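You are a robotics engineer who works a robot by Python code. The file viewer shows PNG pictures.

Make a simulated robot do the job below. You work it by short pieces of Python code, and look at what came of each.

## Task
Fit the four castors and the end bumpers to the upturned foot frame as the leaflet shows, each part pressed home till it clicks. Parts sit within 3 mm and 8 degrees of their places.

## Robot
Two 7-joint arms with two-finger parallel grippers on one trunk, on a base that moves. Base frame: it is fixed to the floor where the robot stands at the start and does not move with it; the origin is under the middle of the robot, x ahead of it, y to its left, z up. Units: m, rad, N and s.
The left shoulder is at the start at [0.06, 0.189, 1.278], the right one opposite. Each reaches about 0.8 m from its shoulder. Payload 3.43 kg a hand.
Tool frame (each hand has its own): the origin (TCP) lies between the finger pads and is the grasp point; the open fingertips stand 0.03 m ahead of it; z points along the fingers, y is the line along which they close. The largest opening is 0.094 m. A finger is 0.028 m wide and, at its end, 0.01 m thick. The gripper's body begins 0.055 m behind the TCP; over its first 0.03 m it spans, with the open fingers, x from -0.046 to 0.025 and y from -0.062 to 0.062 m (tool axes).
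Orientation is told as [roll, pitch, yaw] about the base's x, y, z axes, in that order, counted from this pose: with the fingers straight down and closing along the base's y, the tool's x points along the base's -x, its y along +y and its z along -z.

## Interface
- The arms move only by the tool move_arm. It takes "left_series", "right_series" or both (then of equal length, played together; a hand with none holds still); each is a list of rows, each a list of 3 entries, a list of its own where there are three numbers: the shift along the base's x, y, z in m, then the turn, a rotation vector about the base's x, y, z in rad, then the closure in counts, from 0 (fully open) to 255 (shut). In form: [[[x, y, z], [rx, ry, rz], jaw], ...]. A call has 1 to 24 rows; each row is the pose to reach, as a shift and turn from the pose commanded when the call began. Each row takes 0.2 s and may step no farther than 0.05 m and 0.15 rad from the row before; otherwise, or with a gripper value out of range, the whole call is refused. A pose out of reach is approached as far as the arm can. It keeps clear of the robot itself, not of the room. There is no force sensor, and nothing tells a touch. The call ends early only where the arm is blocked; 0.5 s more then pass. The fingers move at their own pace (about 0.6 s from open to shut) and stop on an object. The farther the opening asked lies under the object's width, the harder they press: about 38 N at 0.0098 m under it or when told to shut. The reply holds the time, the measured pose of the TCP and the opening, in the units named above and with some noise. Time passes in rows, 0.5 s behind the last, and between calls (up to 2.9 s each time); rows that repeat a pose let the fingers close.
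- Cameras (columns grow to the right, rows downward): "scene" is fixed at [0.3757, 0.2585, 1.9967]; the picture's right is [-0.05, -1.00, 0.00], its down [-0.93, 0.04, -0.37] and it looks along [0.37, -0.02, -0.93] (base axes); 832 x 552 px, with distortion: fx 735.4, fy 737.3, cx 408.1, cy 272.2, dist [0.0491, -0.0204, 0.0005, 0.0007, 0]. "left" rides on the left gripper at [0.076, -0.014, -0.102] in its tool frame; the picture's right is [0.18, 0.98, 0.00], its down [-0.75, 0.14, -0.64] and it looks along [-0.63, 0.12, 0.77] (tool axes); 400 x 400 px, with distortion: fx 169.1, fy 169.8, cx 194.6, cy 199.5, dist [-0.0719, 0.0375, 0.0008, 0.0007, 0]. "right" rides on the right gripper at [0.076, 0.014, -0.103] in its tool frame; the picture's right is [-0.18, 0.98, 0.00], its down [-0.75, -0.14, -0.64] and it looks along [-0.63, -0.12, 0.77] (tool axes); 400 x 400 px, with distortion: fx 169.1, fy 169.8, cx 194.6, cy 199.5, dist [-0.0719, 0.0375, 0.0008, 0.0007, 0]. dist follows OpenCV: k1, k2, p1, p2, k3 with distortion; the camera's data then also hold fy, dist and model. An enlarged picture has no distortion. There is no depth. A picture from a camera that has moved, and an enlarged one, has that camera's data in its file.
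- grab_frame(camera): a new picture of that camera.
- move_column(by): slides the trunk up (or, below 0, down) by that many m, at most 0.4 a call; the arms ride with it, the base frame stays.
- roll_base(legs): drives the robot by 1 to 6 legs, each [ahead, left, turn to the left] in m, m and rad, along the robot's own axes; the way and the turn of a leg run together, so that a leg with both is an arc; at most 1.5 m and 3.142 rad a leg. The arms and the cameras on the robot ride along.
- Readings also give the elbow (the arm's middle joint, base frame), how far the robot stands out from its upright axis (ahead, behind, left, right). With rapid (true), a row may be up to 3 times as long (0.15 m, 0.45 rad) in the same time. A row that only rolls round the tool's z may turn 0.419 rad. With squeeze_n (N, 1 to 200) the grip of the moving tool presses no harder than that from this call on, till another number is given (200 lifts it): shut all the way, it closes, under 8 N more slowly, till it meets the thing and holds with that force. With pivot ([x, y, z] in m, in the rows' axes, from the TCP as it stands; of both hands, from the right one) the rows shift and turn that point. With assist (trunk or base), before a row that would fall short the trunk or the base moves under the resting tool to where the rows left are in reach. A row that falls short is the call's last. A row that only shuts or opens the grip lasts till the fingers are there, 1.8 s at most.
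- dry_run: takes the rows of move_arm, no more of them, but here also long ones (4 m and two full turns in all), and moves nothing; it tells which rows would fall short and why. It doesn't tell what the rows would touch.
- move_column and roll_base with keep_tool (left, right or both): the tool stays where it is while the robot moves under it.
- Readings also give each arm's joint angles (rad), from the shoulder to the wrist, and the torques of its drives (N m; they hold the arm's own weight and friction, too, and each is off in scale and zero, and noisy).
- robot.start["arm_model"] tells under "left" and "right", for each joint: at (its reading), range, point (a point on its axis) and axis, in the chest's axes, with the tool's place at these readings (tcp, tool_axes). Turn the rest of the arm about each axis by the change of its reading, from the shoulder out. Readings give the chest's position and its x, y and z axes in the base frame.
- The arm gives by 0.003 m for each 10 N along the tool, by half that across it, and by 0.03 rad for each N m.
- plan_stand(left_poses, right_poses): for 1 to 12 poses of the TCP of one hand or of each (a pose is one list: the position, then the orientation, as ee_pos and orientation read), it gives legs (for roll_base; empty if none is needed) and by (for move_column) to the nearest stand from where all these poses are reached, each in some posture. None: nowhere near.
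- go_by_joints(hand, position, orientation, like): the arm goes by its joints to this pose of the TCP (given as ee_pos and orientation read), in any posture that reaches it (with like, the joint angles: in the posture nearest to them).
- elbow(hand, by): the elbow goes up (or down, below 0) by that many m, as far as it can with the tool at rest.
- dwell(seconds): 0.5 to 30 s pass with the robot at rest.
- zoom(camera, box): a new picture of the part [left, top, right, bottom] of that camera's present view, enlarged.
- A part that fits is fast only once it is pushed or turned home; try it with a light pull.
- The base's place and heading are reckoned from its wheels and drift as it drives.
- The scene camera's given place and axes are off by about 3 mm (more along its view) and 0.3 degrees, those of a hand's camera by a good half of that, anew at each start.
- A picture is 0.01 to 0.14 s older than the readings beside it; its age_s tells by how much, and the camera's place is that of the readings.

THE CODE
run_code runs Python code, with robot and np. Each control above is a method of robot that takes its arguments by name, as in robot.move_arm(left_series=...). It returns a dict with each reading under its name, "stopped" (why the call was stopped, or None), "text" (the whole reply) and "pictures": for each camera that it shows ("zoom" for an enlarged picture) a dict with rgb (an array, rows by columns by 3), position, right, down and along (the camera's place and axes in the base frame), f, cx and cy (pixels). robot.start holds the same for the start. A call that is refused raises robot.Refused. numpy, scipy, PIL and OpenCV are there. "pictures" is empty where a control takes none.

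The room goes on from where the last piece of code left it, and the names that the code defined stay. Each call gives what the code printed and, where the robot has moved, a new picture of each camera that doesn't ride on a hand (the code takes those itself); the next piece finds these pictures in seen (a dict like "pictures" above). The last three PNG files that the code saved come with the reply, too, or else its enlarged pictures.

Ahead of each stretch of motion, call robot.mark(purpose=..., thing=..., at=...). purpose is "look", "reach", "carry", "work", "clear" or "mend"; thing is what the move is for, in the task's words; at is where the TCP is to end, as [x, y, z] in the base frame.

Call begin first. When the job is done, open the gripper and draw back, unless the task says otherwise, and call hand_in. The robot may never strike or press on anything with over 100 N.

Request:
begin()

```text
The code runs in /workdir/runs/start0.
clock: 0.0
left_ee_pos: [0.3223, 0.4334, 1.1586]
left_orientation: [0.0, 0.001, 0.001]
left_gripper_width: 0.0939
left_joint angles: [0.75, 0.374, 0.091, 1.997, 0.0, 0.681, -0.75]
left_joint torques: [0.09, -9.4, -7.61, -4.48, 0.02, 0.02, -0.03]
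left_elbow: [0.1762, 0.2977, 1.5496]
right_ee_pos: [0.3093, -0.1631, 1.1566]
right_orientation: [0.0, 0.0, 0.0]
right_gripper_width: 0.0942
right_joint angles: [-0.101, 0.007, 0.305, 2.299, 0.0, 0.531, 0.101]
right_joint torques: [0.36, -6.49, -5.62, -3.52, -0.06, 0.03, -0.04]
right_elbow: [0.1434, -0.1769, 1.5754]
trunk travel left (down, up): [-0.85, 0.14]
robot x, y, heading: [-0.0002, -0.0011, -0.006]
stands out: [0.377, 0.23, 0.495, 0.26]
chest position: [0.0008, 0.0009, 1.2768]
chest axes: [[1.0, 0.0, -0.0009], [0.0, 1.0, -0.0007], [0.0009, 0.0007, 1.0]]
at 0 s; pictures: scene
```

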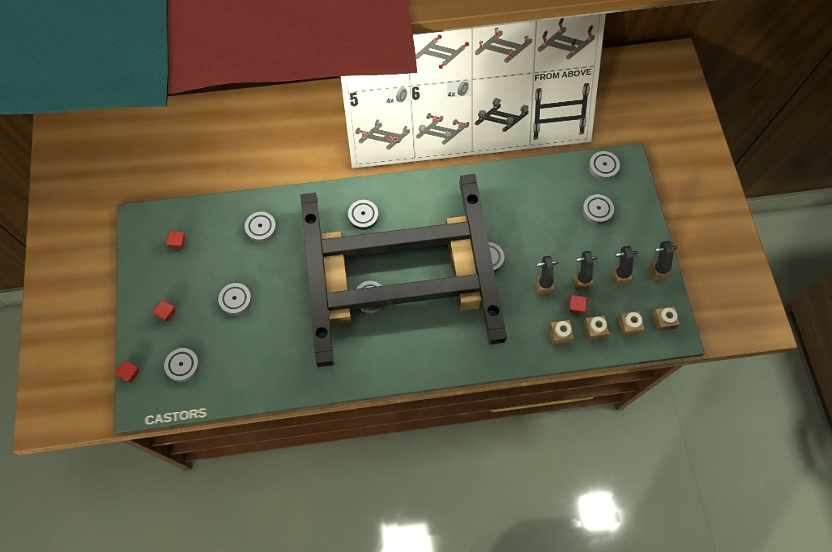

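```python
import json
print(robot.start.keys())
print(json.dumps(robot.start['arm_model'], default=str)[:3000])
from PIL import Image
def save(p,name):
    Image.fromarray(np.asarray(p['rgb']).astype(np.uint8)).save(name)
r=robot.zoom(camera='scene',box=[335,5,615,175]); save(r['pictures']['zoom'],'z1.png')
print({k:v for k,v in r['pictures']['zoom'].items() if k!='rgb'}, r['pictures']['zoom']['rgb'].shape)
r=robot.zoom(camera='scene',box=[290,165,520,375]); save(r['pictures']['zoom'],'z2.png')
r=robot.zoom(camera='scene',box=[520,225,700,355]); save(r['pictures']['zoom'],'z3.png')
```

```text
dict_keys(['stopped', 'text', 'clock', 'left_ee_pos', 'left_orientation', 'left_gripper_width', 'left_joint angles', 'left_joint torques', 'left_elbow', 'right_ee_pos', 'right_orientation', 'right_gripper_width', 'right_joint angles', 'right_joint torques', 'right_elbow', 'trunk travel left (down, up)', 'robot x, y, heading', 'stands out', 'chest position', 'chest axes', 'pictures', 'arm_model'])
{"left": {"at": [0.74997, 0.37367, 0.09058, 1.99631, 0.0, 0.68103, -0.74997], "range": [[-2.25147, 2.25147], [-0.31416, 2.70526], [-0.45379, 1.65806], [0.03491, 2.56563], [-2.86234, 2.86234], [-2.00713, 0.95993], [-3.00197, 3.00197]], "point": [[0.059, 0.1879, -0.0994], [0.0589, 0.1879, 0.0006], [0.1012, 0.2273, 0.1485], [0.1758, 0.2967, 0.275], [0.2354, 0.3523, 0.2297], [0.3203, 0.4313, 0.0869], [0.3203, 0.4314, 0.0169]], "axis": [[-0.0009, -0.0007, 1.0], [-0.6816, 0.7318, 0.0], [-0.6816, 0.7318, 0.0], [-0.6816, 0.7318, 0.0], [-0.4614, -0.4297, 0.7762], [-0.6815, 0.7318, 0.0], [-0.0008, -0.0007, 1.0]], "slides": [false, false, false, false, false, false, false], "tcp": [0.3204, 0.4315, -0.1181], "tool_axes": [[-1.0, 0.0001, -0.0008], [0.0001, 1.0, 0.0007], [0.0008, 0.0007, -1.0]]}, "right":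 {"at": [-0.10123, 0.00628, 0.30631, 2.29808, -0.00017, 0.53093, 0.10123], "range": [[-2.25147, 2.25147], [-0.31416, 2.70526], [-0.45379, 1.65806], [0.03491, 2.56563], [-2.86234, 2.86234], [-2.00713, 0.95993], [-3.00197, 3.00197]], "point": [[0.059, -0.1897, -0.0997], [0.0589, -0.1898, 0.0003], [0.0598, -0.1898, 0.1591], [0.141, -0.1816, 0.2995], [0.2144, -0.1742, 0.2425], [0.3072, -0.1646, 0.084], [0.3073, -0.1646, 0.014]], "axis": [[0.0009, 0.0007, -1.0], [-0.101, 0.9949, 0.0007], [-0.101, 0.9949, 0.0007], [-0.101, 0.9949, 0.0007], [0.5045, 0.0518, -0.8619], [-0.1011, 0.9949, 0.0006], [0.001, 0.0007, -1.0]], "slides": [false, false, false, false, false, false, false], "tcp": [0.3074, -0.1645, -0.121], "tool_axes": [[-1.0, 0.0, -0.001], [0.0, 1.0, 0.0007], [0.001, 0.0007, -1.0]]}}
{'position': array([0.3757, 0.2585, 1.9967]), 'right': array([-0.0458, -0.999 ,  0.    ]), 'down': array([-0.9273,  0.0425, -0.3719]), 'along': array([ 0.3715, -0.017 , -0.9283]), 'f': 2193.5, 'cx': 217.8, 'cy': 814.3, 'age_s': 0.11} (550, 832, 3)
at 0 s; pictures: z1.png, z2.png, z3.png
```

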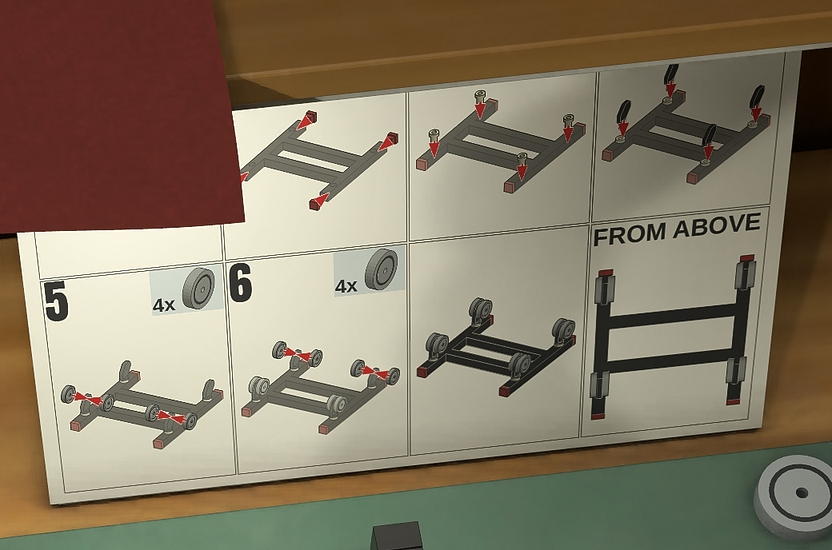

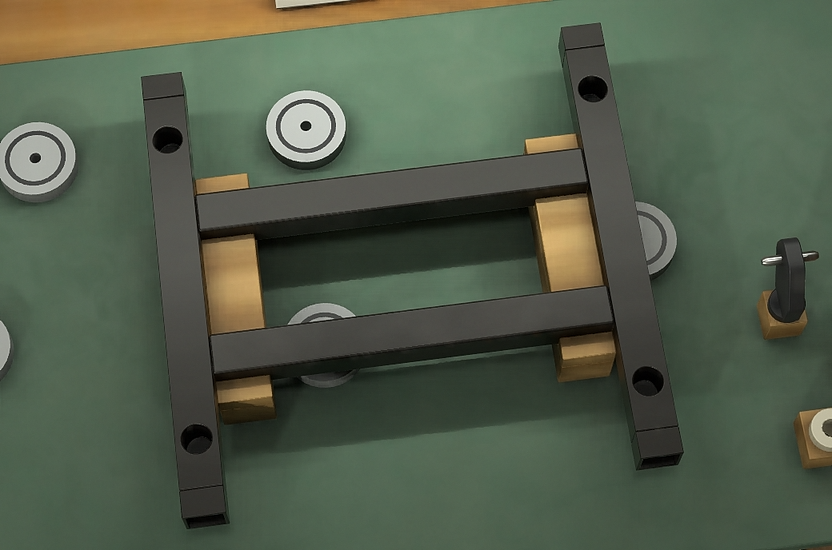

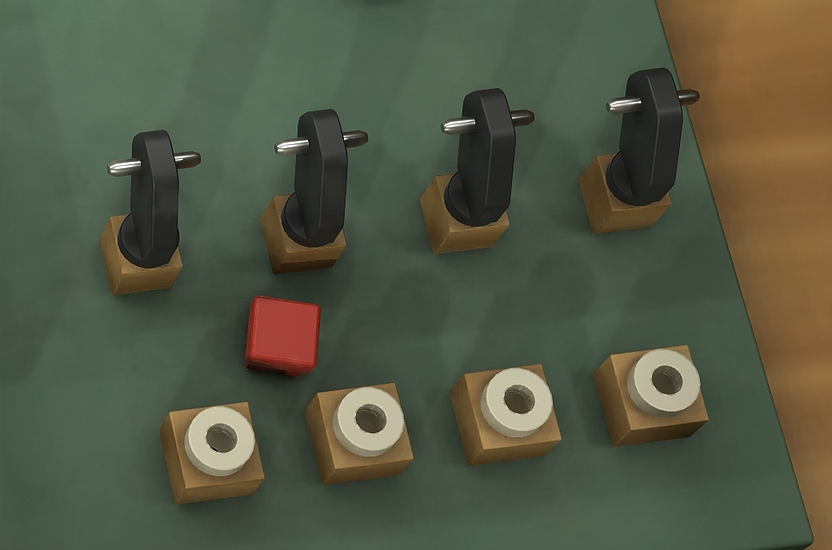

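```python
r=robot.zoom(camera='scene',box=[405,15,540,95]); save(r['pictures']['zoom'],'z1.png')
r=robot.zoom(camera='scene',box=[490,10,610,90]); save(r['pictures']['zoom'],'z2.png')
r=robot.zoom(camera='scene',box=[345,80,480,170]); save(r['pictures']['zoom'],'z3.png')
```

```text
at 0 s; pictures: z1.png, z2.png, z3.png
```

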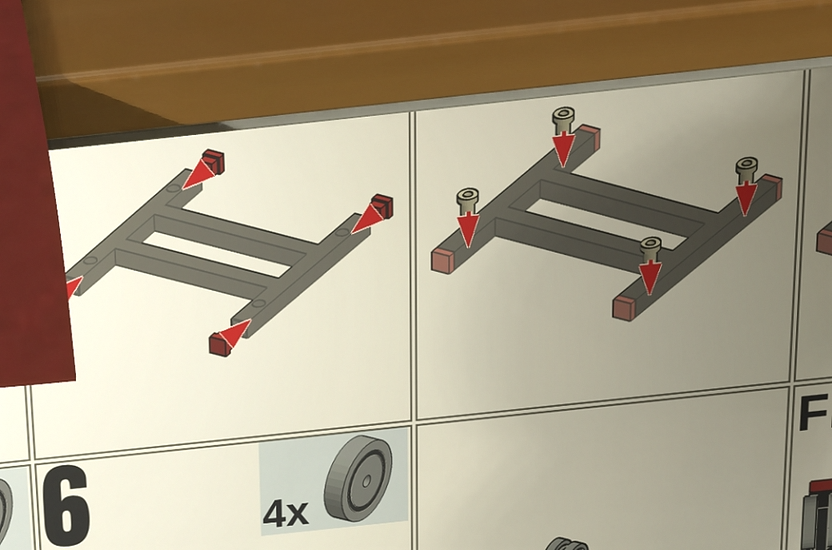

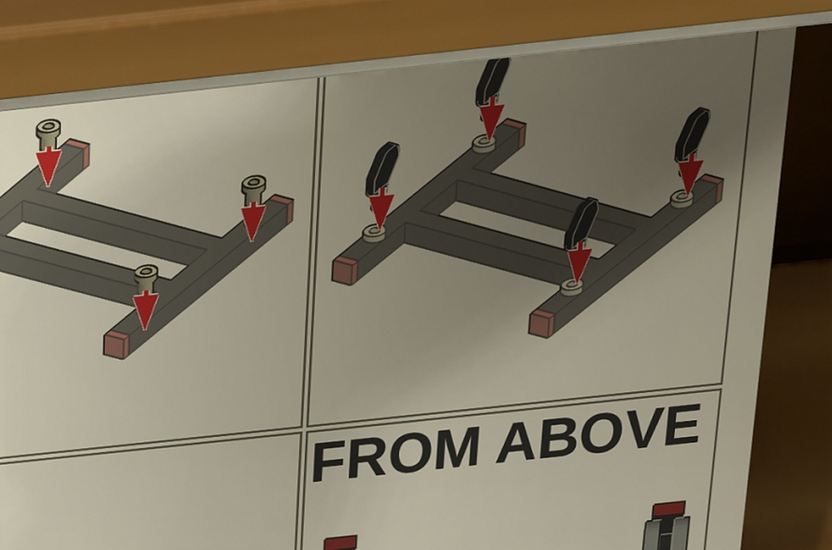

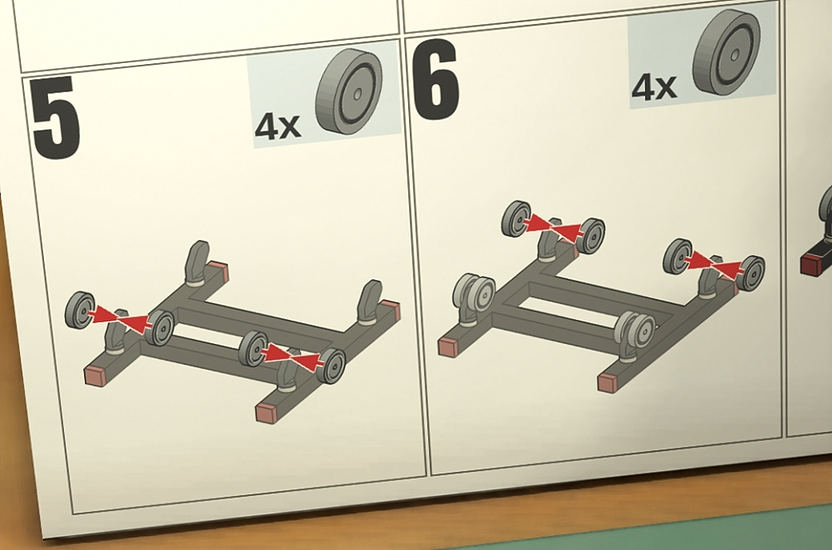

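```python
r=robot.zoom(camera='scene',box=[470,65,600,155]); save(r['pictures']['zoom'],'z1.png')
r=robot.grab_frame(camera='left'); save(r['pictures']['left'],'z2.png'); print({k:v for k,v in r['pictures']['left'].items() if k!='rgb'})
r=robot.grab_frame(camera='right'); save(r['pictures']['right'],'z3.png'); print({k:v for k,v in r['pictures']['right'].items() if k!='rgb'})
print(r['text'])
```

```text
{'position': array([0.2469, 0.419 , 1.2619]), 'right': array([-1.835e-01,  9.830e-01, -4.000e-04]), 'down': array([0.7547, 0.1412, 0.6407]), 'along': array([ 0.6298,  0.1173, -0.7678]), 'f': 169.1, 'cx': 194.6, 'cy': 199.5, 'fy': 169.8, 'dist': array([-0.0719,  0.0375,  0.0008,  0.0007,  0.    ]), 'model': 'radial', 'age_s': 0.028}
{'position': array([ 0.233 , -0.1491,  1.2602]), 'right': array([ 1.848e-01,  9.828e-01, -5.000e-04]), 'down': array([ 0.7546, -0.1416,  0.6407]), 'along': array([ 0.6296, -0.1188, -0.7678]), 'f': 169.1, 'cx': 194.6, 'cy': 199.5, 'fy': 169.8, 'dist': array([-0.0719,  0.0375,  0.0008,  0.0007,  0.    ]), 'model': 'radial', 'age_s': 0.047}
taken
at 0 s; pictures: z1.png, z2.png, z3.png
```

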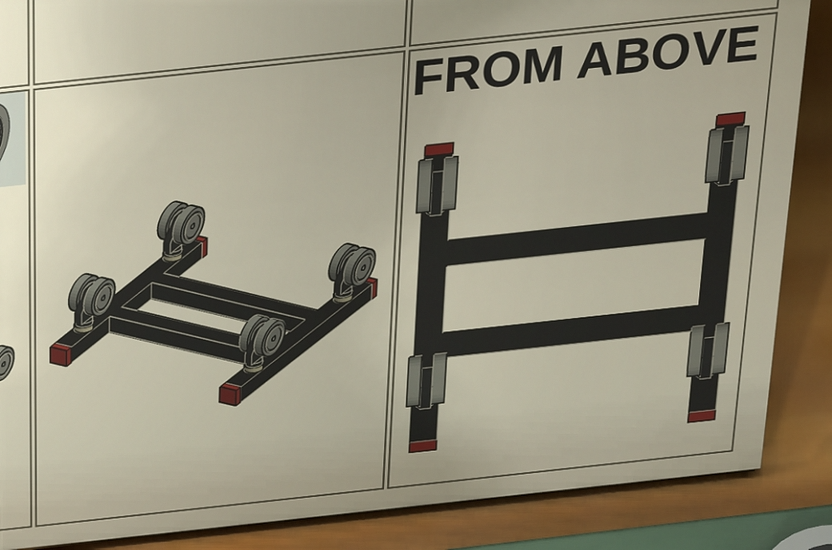

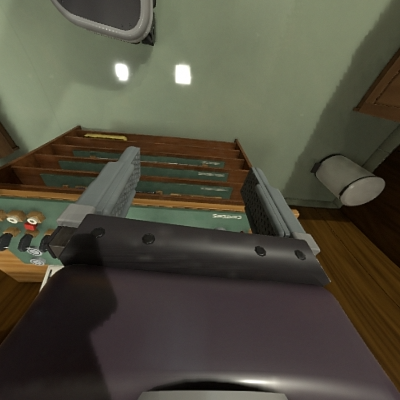

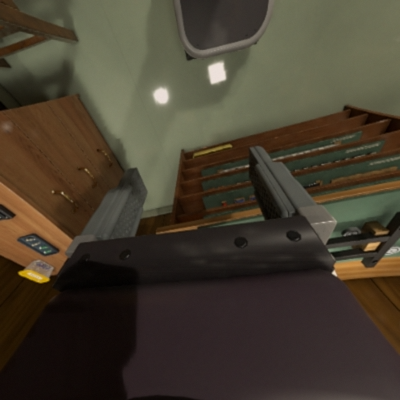

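```python
import cv2
def ray(p,u,v):
    f=p['f']; fy=p.get('fy',f)
    if 'dist' in p and p['dist'] is not None:
        K=np.array([[f,0,p['cx']],[0,fy,p['cy']],[0,0,1.]])
        x,y=cv2.undistortPointsIter(np.array([[[u,v]]],float),K,np.array(p['dist'],float),None,None,(3,50,1e-10))[0,0]
    else:
        x,y=(u-p['cx'])/f,(v-p['cy'])/fy
    d=x*np.array(p['right'])+y*np.array(p['down'])+np.array(p['along'])
    return np.array(p['position'],float),d/np.linalg.norm(d)
def proj(p,X):
    X=np.atleast_2d(np.array(X,float))-np.array(p['position'])
    x=X@np.array(p['right']);y=X@np.array(p['down']);z=X@np.array(p['along'])
    x=x/z;y=y/z
    f=p['f']; fy=p.get('fy',f)
    if 'dist' in p and p['dist'] is not None:
        k1,k2,p1,p2,k3=p['dist']; r2=x*x+y*y; s=1+k1*r2+k2*r2*r2+k3*r2**3
        x,y=x*s+2*p1*x*y+p2*(r2+2*x*x), y*s+p1*(r2+2*y*y)+2*p2*x*y
    o=np.stack([f*x+p['cx'],fy*y+p['cy']],1)
    return o[0] if len(o)==1 else o
def onz(p,u,v,z):
    o,d=ray(p,u,v); return o+d*(z-o[2])/d[2]
def tri(*obs):
    A=np.zeros((3,3));b=np.zeros(3);rs=[]
    for p,u,v in obs:
        o,d=ray(p,u,v);M=np.eye(3)-np.outer(d,d);A+=M;b+=M@o;rs.append((o,M))
    X=np.linalg.solve(A,b)
    return X,[float(np.linalg.norm(M@(X-o))) for o,M in rs]
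def Z(cam,box,name=None):
    p=robot.zoom(camera=cam,box=[int(round(b)) for b in box])['pictures']['zoom']
    if name: save(p,name)
    return p
np.set_printoptions(precision=4,suppress=True,linewidth=160)
zl=Z('left',[190,185,270,245],'z1.png')
zs=Z('scene',[100,345,240,440],'z2.png')
zl2=Z('left',[0,195,80,275],'z3.png')
print(zl['rgb'].shape, zl['f'], zl2['rgb'].shape)
```

```text
(400, 400, 3) 832.5 (400, 400, 3)
at 0 s; pictures: z1.png, z2.png, z3.png
```

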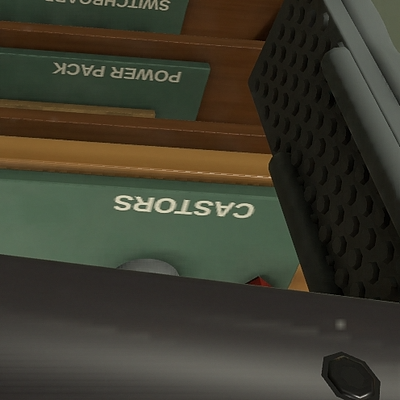

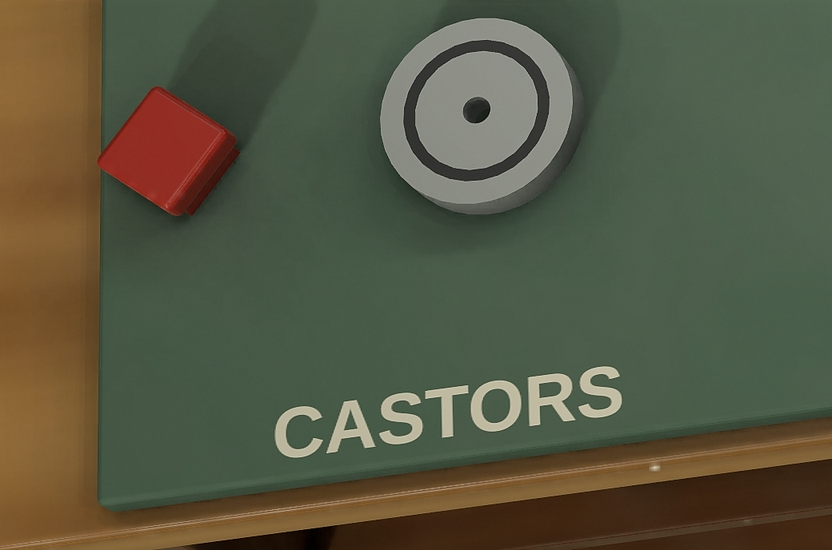

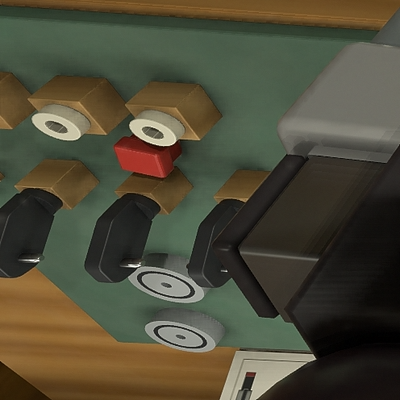

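```python
print('O',tri((zs,490,407),(zl,163,205)))
zw=Z('scene',[560,130,680,230],'z1.png')
zf=Z('scene',[525,285,645,355],'z2.png')
zr=Z('right',[320,200,400,280],'z3.png')
```

```text
O (array([0.6052, 0.5815, 0.8874]), [0.004483665122545621, 0.004483665122545595])
at 0 s; pictures: z1.png, z2.png, z3.png
```

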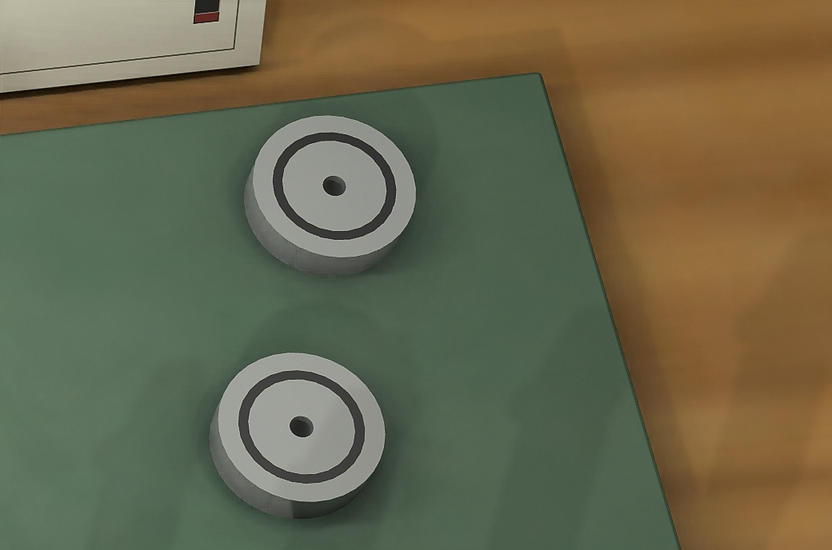

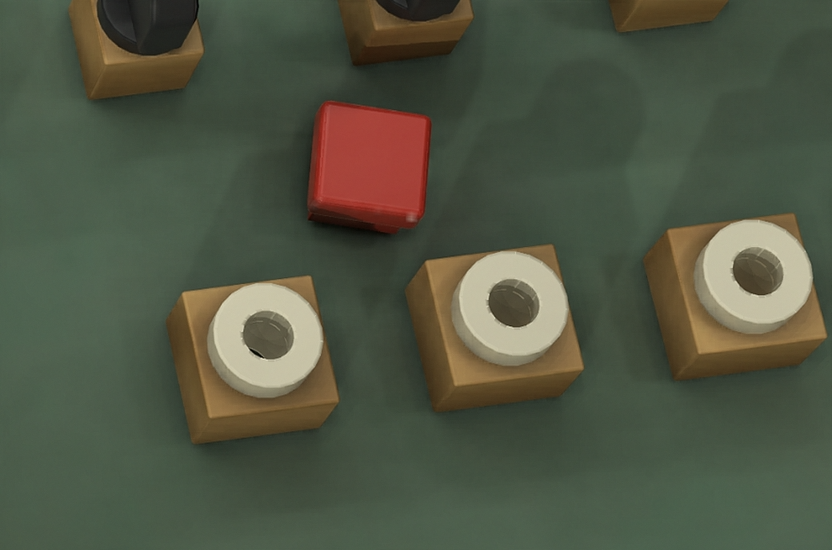

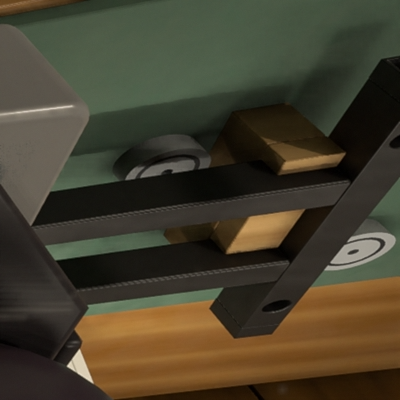

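```python
print('w far',tri((zw,334,186),(zl2,180,336)))
print('w near',tri((zw,301,427),(zl2,167,284)))
print('s1',tri((zf,268,335),(zl2,155,128)))
print('s2',tri((zf,513,303),(zl2,57,126)))
zfr=Z('scene',[290,180,400,270],'z1.png')
zfr2=Z('scene',[290,270,400,375],'z2.png')
zfl=Z('scene',[215,185,385,320],'z3.png')
```

```text
w far (array([ 0.9898, -0.1044,  0.9086]), [0.003623288931377455, 0.003623288931377348])
w near (array([ 0.9087, -0.0826,  0.9082]), [0.0034260835055968143, 0.003426083505596604])
s1 (array([0.6998, 0.0039, 0.9225]), [0.004018493793662426, 0.004018493793662326])
s2 (array([ 0.7038, -0.0492,  0.9259]), [0.0035264447467751605, 0.0035264447467753097])
at 0 s; pictures: z1.png, z2.png, z3.png
```

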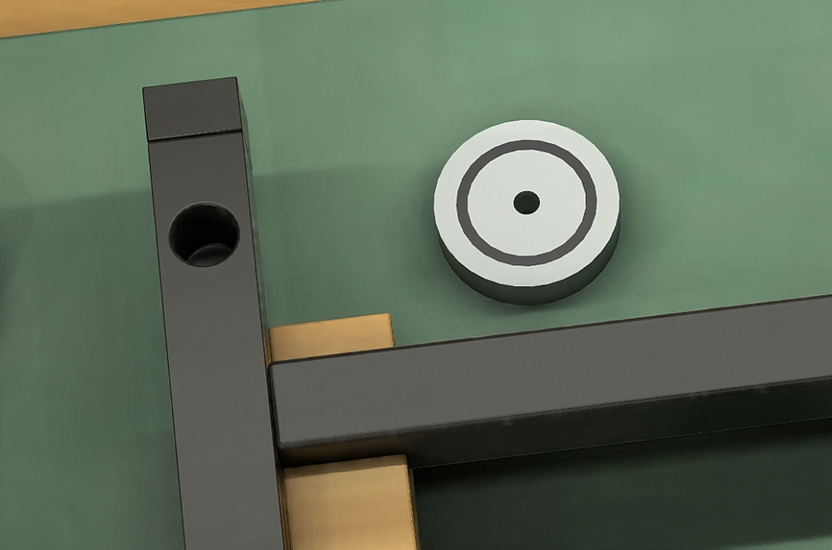

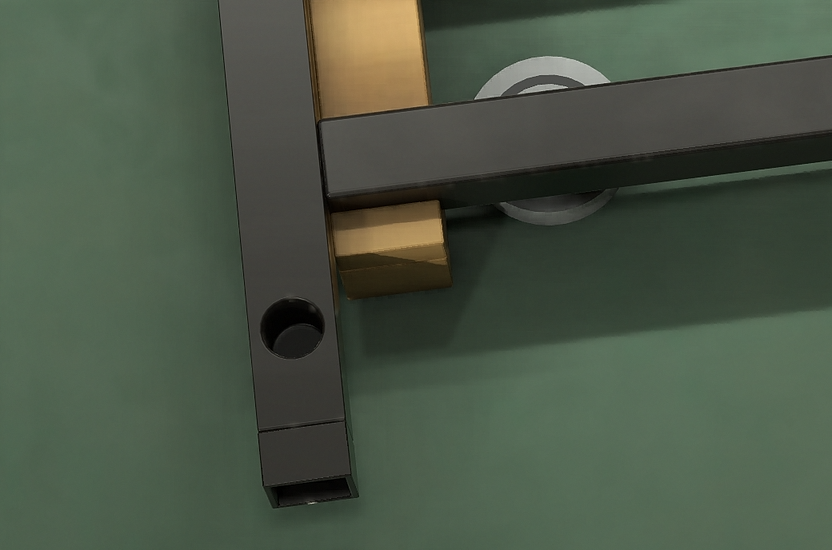

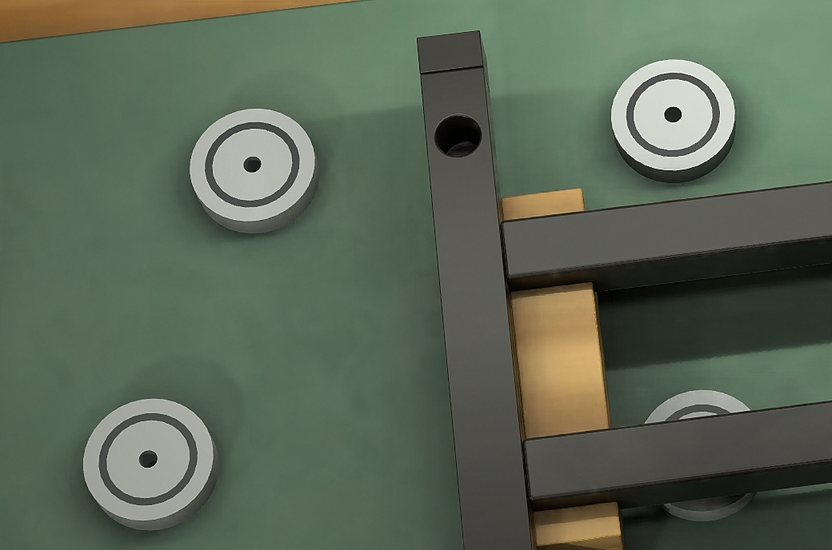

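```python
print('hole LF',tri((zfr,204,234),(zr,277,306)))
print('wheel',tri((zfl,252,164),(zr,354,252)))
print('end outer',tri((zfr,143,87),(zr,271,333)))
print('end inner',tri((zfr,237,77),(zr,236,338)))
za=Z('scene',[435,165,545,255],'z1.png')
zb=Z('scene',[435,255,545,355],'z2.png')
zc=Z('scene',[525,235,615,300],'z3.png')
```

```text
hole LF (array([0.8957, 0.3892, 0.9457]), [0.0006292921090321153, 0.0006292921090320184])
wheel (array([0.9065, 0.4771, 0.905 ]), [0.00021020953619188396, 0.00021020953619166395])
end outer (array([0.9395, 0.4055, 0.945 ]), [0.0005390445982988727, 0.000539044598299186])
end inner (array([0.9405, 0.3809, 0.9462]), [0.0002967843553055946, 0.0002967843553056306])
at 0 s; pictures: z1.png, z2.png, z3.png
```

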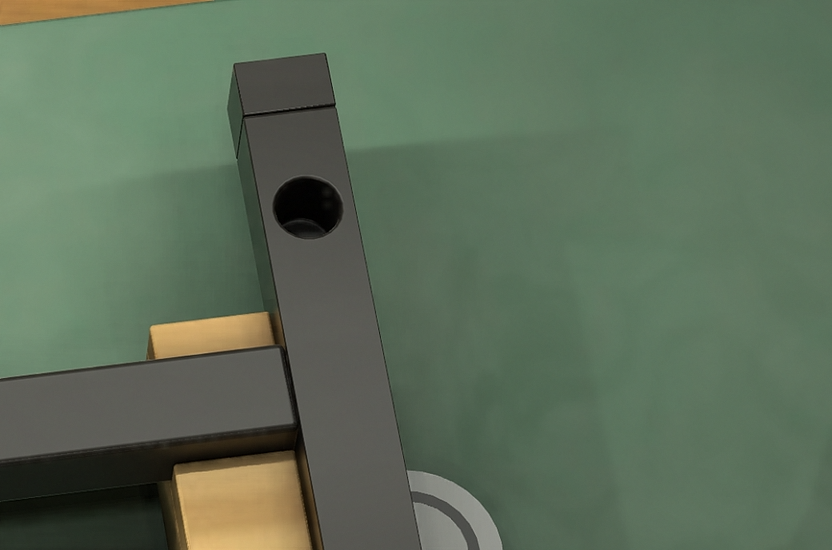

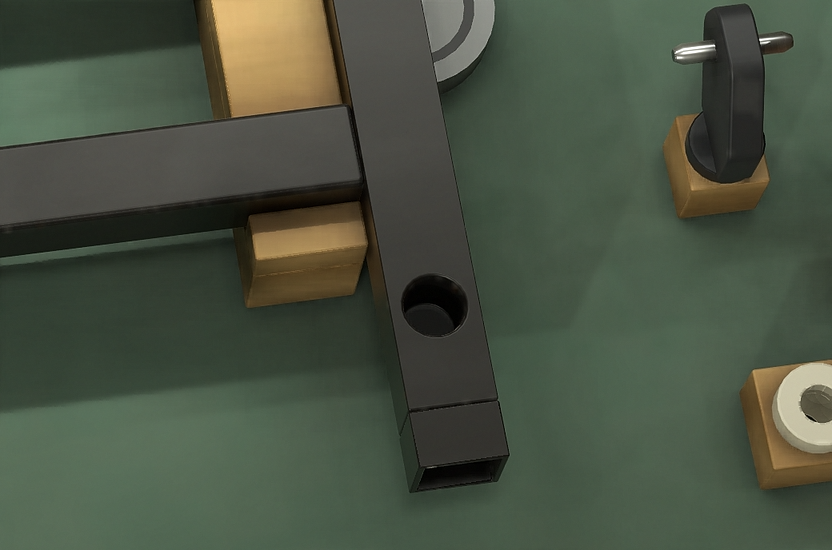

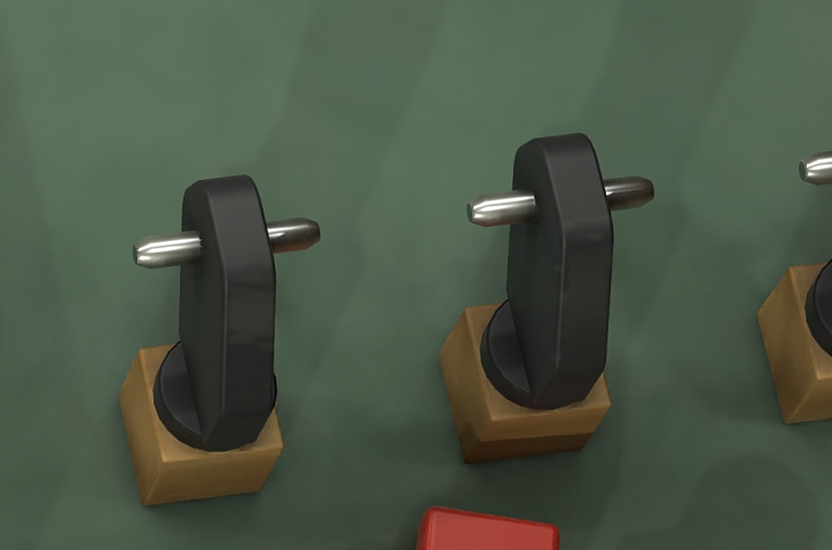

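```python
S0=robot.start['pictures']['scene']
zt=0.945
H={'LF':onz(zfr,204,234,zt),'LN':onz(zfr2,292.5,328,zt),'RF':onz(za,307.5,207.5,zt),'RN':onz(zb,434.5,305,zt)}
for k,v in H.items(): print(k,v)
print('d',np.linalg.norm(H['LF']-H['LN']),np.linalg.norm(H['RF']-H['RN']),np.linalg.norm(H['LF']-H['RF']),np.linalg.norm(H['LN']-H['RN']))
print('yaw',np.degrees(np.arctan2(*(H['LF']-H['LN'])[[1,0]])),np.degrees(np.arctan2(*(H['RF']-H['RN'])[[1,0]])),np.degrees(np.arctan2(*(H['LF']-H['RF'])[[1,0]]))-90)
for n,p,pts in [('LFend',zfr,[(143,87),(237,77),(148,141),(242,131)]),('LNend',zfr2,[(263,486),(353,475),(258,431),(345,421)]),('RFend',za,[(235,64),(326,53)]),('RNend',zb,[(418,467),(509,456)])]:
    print(n,[onz(p,*q,zt) for q in pts])
print('hole dia',np.linalg.norm(onz(zfr,168,236,zt)-onz(zfr,240,232,zt)))
print('crossbar far',onz(zfr,270,365,zt),onz(zfr,279,448,zt),'near',onz(zfr2,320,121,zt),onz(zfr2,327,196,zt))
zwt=0.906
for q in [(260,225),(234,297.5),(181,363.5),(363,212.5),(371,294),(489,256),(598,207),(604,163.5)]: print('wheel',q,onz(S0,*q,zwt))
print('wheel dia',np.linalg.norm(onz(zfr,434,204,zwt)-onz(zfr,620,202,zwt)))
for q in [(175,239),(163,310),(127,371),(578,303)]: print('bump',q,onz(S0,*q,0.915))
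for q in [(116,432),(118,205),(643,144),(704,353),(13,453),(797,348),(693,39)]: print('mat/table',q,onz(S0,*q,0.888))
for q in [(352,167),(591,141)]: print('leaflet',q,onz(S0,*q,0.886))
zu=Z('scene',[325,255,415,325],'z1.png')
zv=Z('scene',[450,225,530,290],'z2.png')
zx=Z('scene',[105,215,265,395],'z3.png')
```

```text
LF [0.8955 0.3897 0.945 ]
LN [0.7059 0.3726 0.945 ]
RF [0.9179 0.1308 0.945 ]
RN [0.7288 0.1138 0.945 ]
d 0.19038280784167455 0.18986148708352021 0.25993976976297406 0.259797788293811
yaw 5.1804547324914525 5.138090513704459 4.947259620354643
LFend [array([0.9391, 0.4059, 0.945 ]), array([0.9409, 0.3813, 0.945 ]), array([0.9231, 0.4044, 0.945 ]), array([0.9249, 0.3799, 0.945 ])]
LNend [array([0.6602, 0.3809, 0.945 ]), array([0.6622, 0.3558, 0.945 ]), array([0.6761, 0.3823, 0.945 ]), array([0.6779, 0.3579, 0.945 ])]
RFend [array([0.9613, 0.1466, 0.945 ]), array([0.9635, 0.1223, 0.945 ])]
RNend [array([0.6831, 0.1223, 0.945 ]), array([0.6851, 0.0975, 0.945 ])]
hole dia 0.018610809306393212
crossbar far [0.8575 0.3728 0.945 ] [0.8343 0.3705 0.945 ] near [0.7681 0.3645 0.945 ] [0.745  0.3626 0.945 ]
wheel (260, 225) [0.9062 0.4769 0.906 ]
wheel (234, 297.5) [0.7821 0.514  0.906 ]
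wheel (181, 363.5) [0.6795 0.5892 0.906 ]
wheel (363, 212.5) [0.9214 0.3081 0.906 ]
wheel (371, 294) [0.7779 0.2987 0.906 ]
wheel (489, 256) [0.8342 0.1071 0.906 ]
wheel (598, 207) [ 0.9134 -0.0797  0.906 ]
wheel (604, 163.5) [ 0.9943 -0.1011  0.906 ]
wheel dia 0.050049637527288804
bump (175, 239) [0.8831 0.6103 0.915 ]
bump (163, 310) [0.7633 0.62   0.915 ]
bump (127, 371) [0.6695 0.6656 0.915 ]
bump (578, 303) [ 0.7452 -0.0227  0.915 ]
mat/table (116, 432) [0.5851 0.6826 0.888 ]
mat/table (118, 205) [0.9625 0.7179 0.888 ]
mat/table (643, 144) [ 1.0394 -0.1795  0.888 ]
mat/table (704, 353) [ 0.6647 -0.2117  0.888 ]
mat/table (13, 453) [0.5626 0.8279 0.888 ]
mat/table (797, 348) [ 0.6668 -0.3544  0.888 ]
mat/table (693, 39) [ 1.2553 -0.3054  0.888 ]
leaflet (352, 167) [1.0193 0.3259 0.886 ]
leaflet (591, 141) [ 1.0512 -0.0916  0.886 ]
at 0 s; pictures: z1.png, z2.png, z3.png
```

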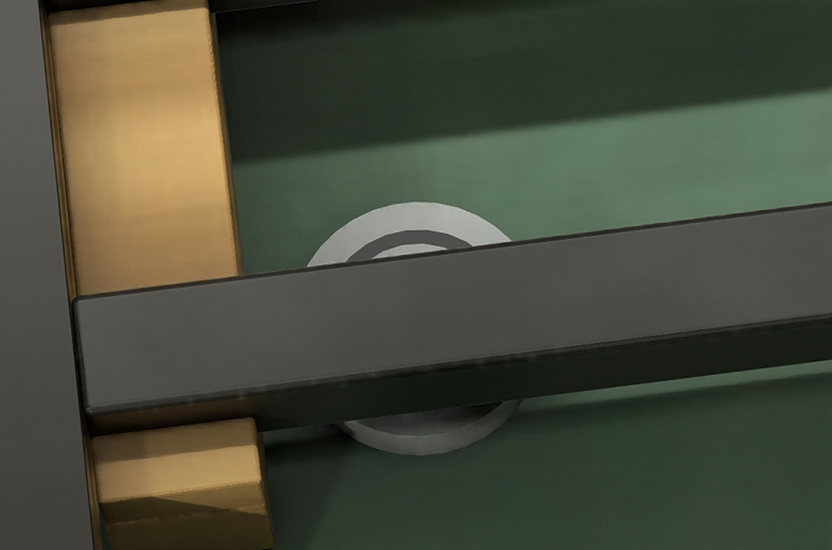

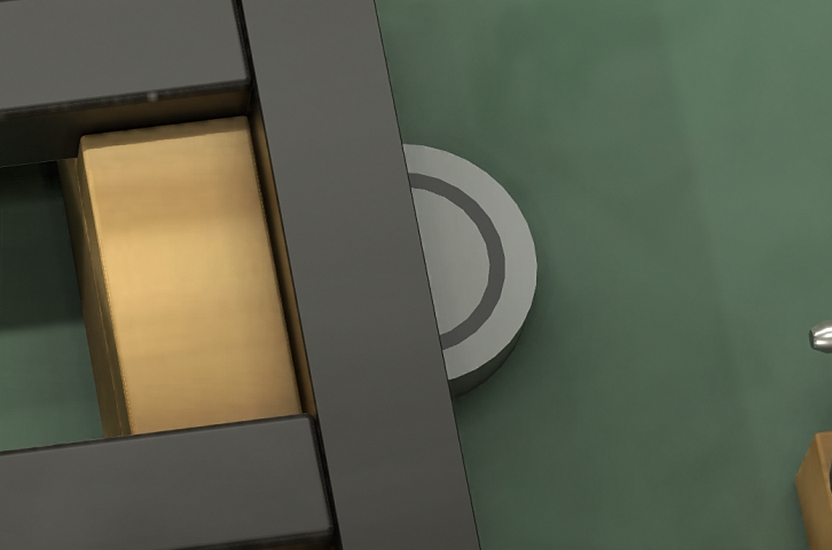

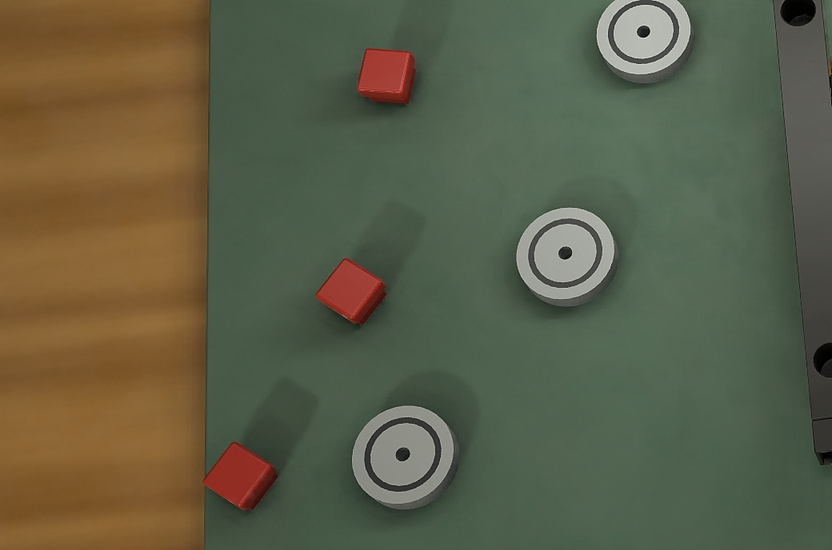

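```python
zL=Z('scene',[335,5,615,175])
from scipy.optimize import least_squares
A=onz(zL,50,504,0.886);B=onz(zL,762,428,0.886)
print(A,B,np.linalg.norm(A-B))
e=(B-A)/np.linalg.norm(B-A); n=np.array([-e[1],e[0],0])
def res(x):
    t,h1,h2=x; up=np.cos(t)*np.array([0,0,1])+np.sin(t)*n
    return np.r_[proj(zL,A+h1*up)-[17,235],proj(zL,B+h2*up)-[801,52]]
s=least_squares(res,[0.2,0.15,0.2]);print(np.degrees(s.x[0]),s.x[1:],s.fun,n)
t=s.x[0];up=np.cos(t)*np.array([0,0,1])+np.sin(t)*n
print('top seen',B+s.x[2]*up)
z1=Z('scene',[0,0,430,130],'z1.png')
z2=Z('scene',[400,0,832,200],'z2.png')
z3=Z('left',[0,230,130,360],'z3.png')
```

```text
[1.0177 0.3262 0.886 ] [ 1.0495 -0.0921  0.886 ] 0.4195299916891587
30.066795302017933 [0.1643 0.2211] [-0.4893  0.0608 -0.0176 -0.0018] [0.9971 0.0758 0.    ]
top seen [ 1.16   -0.0837  1.0773]
at 0 s; pictures: z1.png, z2.png, z3.png
```

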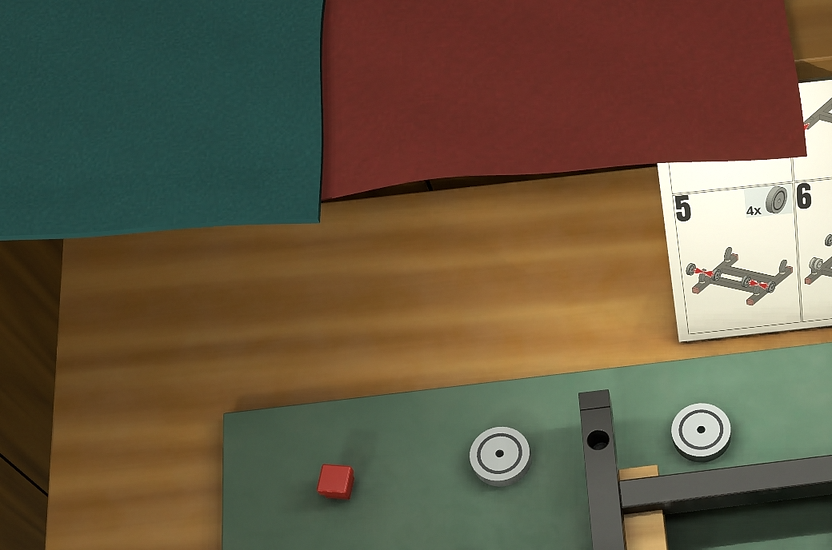

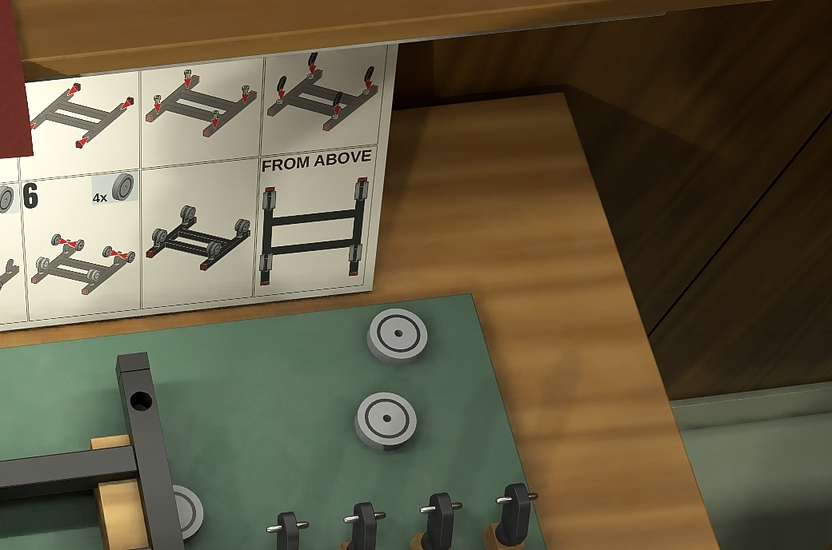

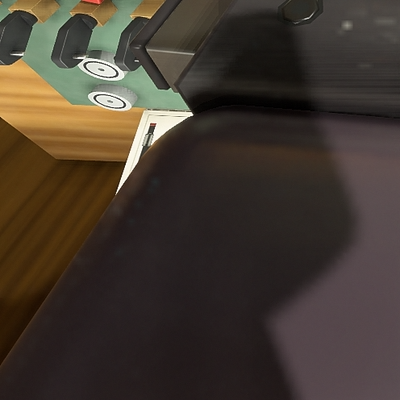

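```python
b1=Z('left',[30,0,190,160],'z1.png')
b2=Z('right',[140,0,300,160],'z2.png')
b3=Z('scene',[100,330,720,552],'z3.png')
```

```text
at 0 s; pictures: z1.png, z2.png, z3.png
```

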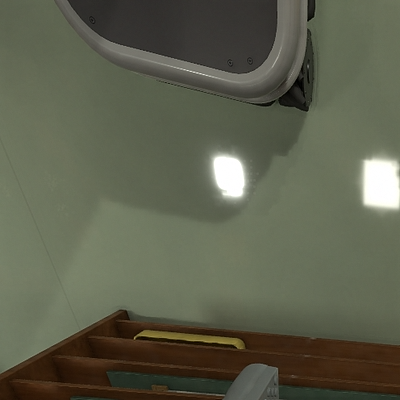

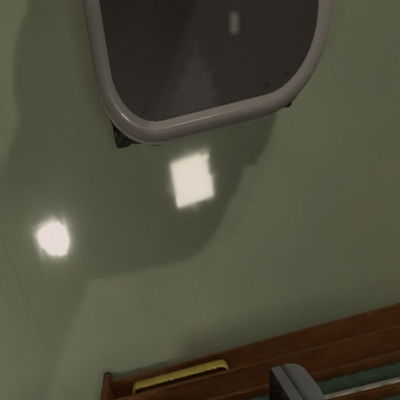

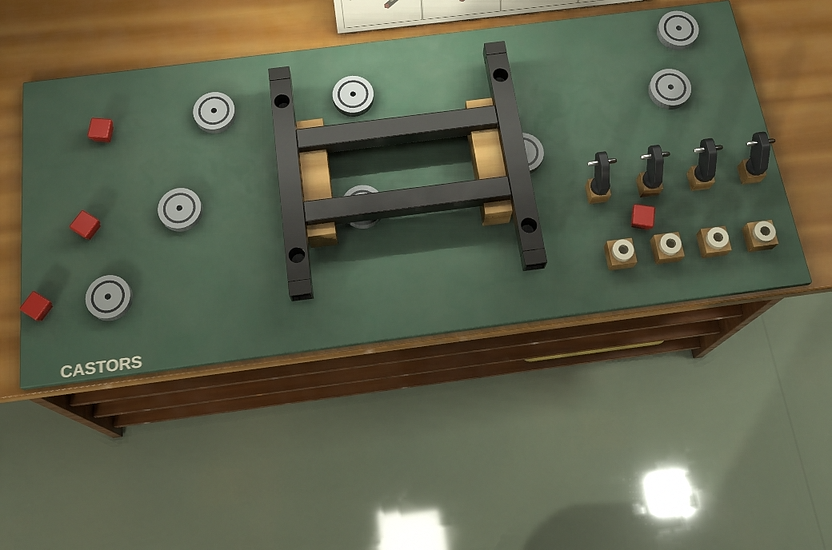

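```python
print('screw R',tri((b1,92,19),(b2,143,111)))
print('screw L',tri((b1,230,63),(b2,267,85)))
for q in [(100,55),(160,77),(260,103),(300,70),(305,108)]: print('rim',q,onz(b1,*q,0.25),onz(b1,*q,0.3),onz(b1,*q,0.05))
print('cab feet',onz(b3,120,436,0),onz(b3,699,357,0),onz(b1,124,310,0),onz(b2,107,372,0))
print('cab top?',tri((b3,699,357),(b1,124,310)))
print('yellow',tri((b3,525,360),(b1,243,343)),tri((b3,662,342),(b1,137,335)))
from scipy.spatial.transform import Rotation as Rot
AM=robot.start['arm_model']
R0=np.diag([-1.,1,-1])
def o2R(o): return Rot.from_euler('xyz',o).as_matrix()@R0
def R2o(R): return Rot.from_matrix(R@R0).as_euler('xyz')
def fk(hand,q,pts=False):
    m=AM[hand]; R=np.eye(3); t=np.zeros(3); P=[]; Ax=[]
    for i in range(7):
        p=np.array(m['point'][i]);a=np.array(m['axis'][i]);a=a/np.linalg.norm(a)
        P.append(R@p+t); Ax.append(R@a)
        Ri=Rot.from_rotvec(a*(q[i]-m['at'][i])).as_matrix()
        t=R@(p-Ri@p)+t; R=R@Ri
    T=R@np.array(m['tcp'])+t; Rt=R@np.array(m['tool_axes']).T
    return (T,Rt,np.array(P),np.array(Ax)) if pts else (T,Rt)
for h in ['left','right']:
    P=np.array(AM[h]['point']); print(h,np.linalg.norm(np.diff(P,axis=0),axis=1), np.linalg.norm(P[5]-P[3]))
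```

```text
screw R (array([ 0.1766, -0.127 ,  0.251 ]), [0.0006330802016619413, 0.0006330802016619255])
screw L (array([0.1856, 0.0917, 0.2539]), [0.0007644752253468715, 0.0007644752253468532])
rim (100, 55) [ 0.217  -0.1267  0.25  ] [ 0.2185 -0.0997  0.3   ] [ 0.2111 -0.2345  0.05  ]
rim (160, 77) [ 0.226  -0.0315  0.25  ] [ 0.2271 -0.0092  0.3   ] [ 0.2219 -0.1205  0.05  ]
rim (260, 103) [0.2277 0.1387 0.25  ] [0.2287 0.1525 0.3   ] [0.2239 0.0833 0.05  ]
rim (300, 70) [0.1725 0.2089 0.25  ] [0.1762 0.2193 0.3   ] [0.1578 0.1674 0.05  ]
rim (305, 108) [0.2195 0.2184 0.25  ] [0.2209 0.2283 0.3   ] [0.2141 0.1787 0.05  ]
cab feet [0.6492 0.8209 0.    ] [ 0.7514 -0.3336  0.    ] [ 0.7475 -0.3452  0.    ] [ 0.7458 -0.3424  0.    ]
cab top? (array([ 0.7437, -0.3305,  0.0198]), [0.0048142223133036035, 0.004814222313303616])
yellow (array([0.7396, 0.0281, 0.1052]), [0.002058316451287766, 0.0020583164512876263]) (array([ 0.7463, -0.2232,  0.1669]), [0.005683141395376001, 0.00568314139537598])
left [0.1    0.1588 0.1624 0.0933 0.184  0.07  ] 0.27272517302222027
right [0.1    0.1588 0.1624 0.0932 0.1839 0.07  ] 0.27267506303290734
at 0 s; pictures: none, as the robot has not moved
```

```python
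c1=Z('right',[300,250,400,400],'z1.png')
c2=Z('left',[0,280,90,400],'z2.png')
c3=Z('left',[300,260,400,400],'z3.png')
for z in [1.05,1.1,1.15,1.2,1.25,1.3,1.35,1.4]:
    print(z,'shelf',onz(S0,500,24,z),onz(S0,700,5,z),'red',onz(S0,416,72,z),onz(S0,168,94,z),'teal',onz(S0,166,105,z),onz(S0,0,114,z))
```

```text
1.05 shelf [1.1722 0.0756 1.05  ] [ 1.192 -0.246  1.05 ] red [1.0872 0.2137 1.05  ] [1.0629 0.5935 1.05  ] teal [1.0433 0.5951 1.05  ] [1.0366 0.8393 1.05  ]
1.1 shelf [1.1301 0.0853 1.1   ] [ 1.1489 -0.2193  1.1   ] red [1.0496 0.2161 1.1   ] [1.0266 0.5758 1.1   ] teal [1.008  0.5773 1.1   ] [1.0017 0.8087 1.1   ]
1.15 shelf [1.088  0.0949 1.15  ] [ 1.1058 -0.1927  1.15  ] red [1.0121 0.2184 1.15  ] [0.9903 0.5581 1.15  ] teal [0.9727 0.5596 1.15  ] [0.9668 0.778  1.15  ]
1.2 shelf [1.046  0.1046 1.2   ] [ 1.0627 -0.166   1.2   ] red [0.9745 0.2208 1.2   ] [0.9541 0.5404 1.2   ] teal [0.9375 0.5418 1.2   ] [0.9319 0.7473 1.2   ]
1.25 shelf [1.0039 0.1143 1.25  ] [ 1.0196 -0.1394  1.25  ] red [0.9369 0.2232 1.25  ] [0.9178 0.5227 1.25  ] teal [0.9022 0.524  1.25  ] [0.897  0.7166 1.25  ]
1.3 shelf [0.9618 0.1239 1.3   ] [ 0.9765 -0.1127  1.3   ] red [0.8993 0.2255 1.3   ] [0.8815 0.505  1.3   ] teal [0.867  0.5062 1.3   ] [0.8621 0.686  1.3   ]
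1.35 shelf [0.9198 0.1336 1.35  ] [ 0.9333 -0.0861  1.35  ] red [0.8617 0.2279 1.35  ] [0.8452 0.4873 1.35  ] teal [0.8317 0.4884 1.35  ] [0.8272 0.6553 1.35  ]
1.4 shelf [0.8777 0.1432 1.4   ] [ 0.8902 -0.0595  1.4   ] red [0.8242 0.2303 1.4   ] [0.8089 0.4696 1.4   ] teal [0.7965 0.4707 1.4   ] [0.7923 0.6246 1.4   ]
at 0 s; pictures: z1.png, z2.png, z3.png
```

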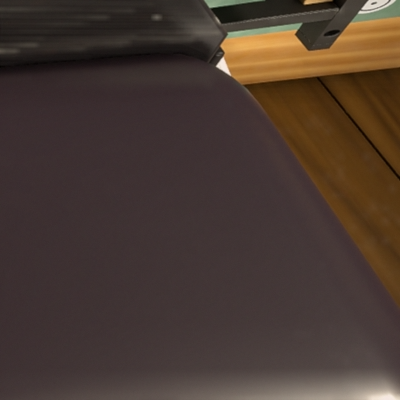

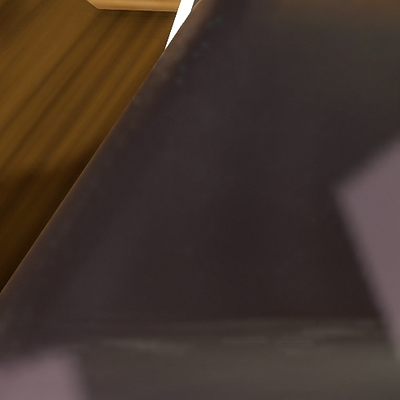

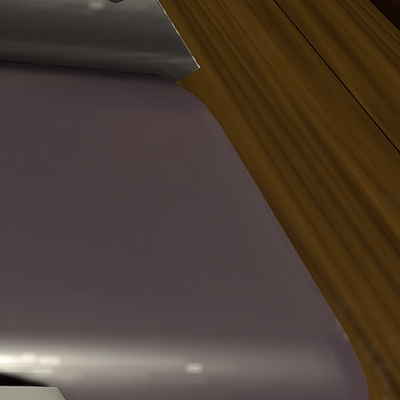

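```python
for i in range(4):
    r=robot.grab_frame(camera='left'); p=r['pictures']['left']; print(list(r.keys()) if i==0 else '',p['position'],p['along'],p['right'])
f1=Z('left',[40,130,180,270],'z1.png')
f2=Z('left',[210,140,350,280],'z2.png')
f3=Z('scene',[110,220,210,390],'z3.png')
r=robot.dry_run(left_series=[[[0,0,0],[0,0,0],0]]); print(r)
```

```text
['stopped', 'text', 'taken', 'pictures'] [0.2469 0.419  1.2619] [ 0.6298  0.1173 -0.7678] [-0.1835  0.983  -0.0004]
 [0.2469 0.419  1.2619] [ 0.6298  0.1173 -0.7678] [-0.1835  0.983  -0.0004]
 [0.2469 0.419  1.2619] [ 0.6298  0.1173 -0.7678] [-0.1835  0.983  -0.0004]
 [0.2469 0.419  1.2619] [ 0.6298  0.1173 -0.7678] [-0.1835  0.983  -0.0004]
{'stopped': None, 'text': 'every row is in reach', 'every row is in reach': '', 'pictures': {}}
at 0 s; pictures: scene, z1.png, z2.png, z3.png
```

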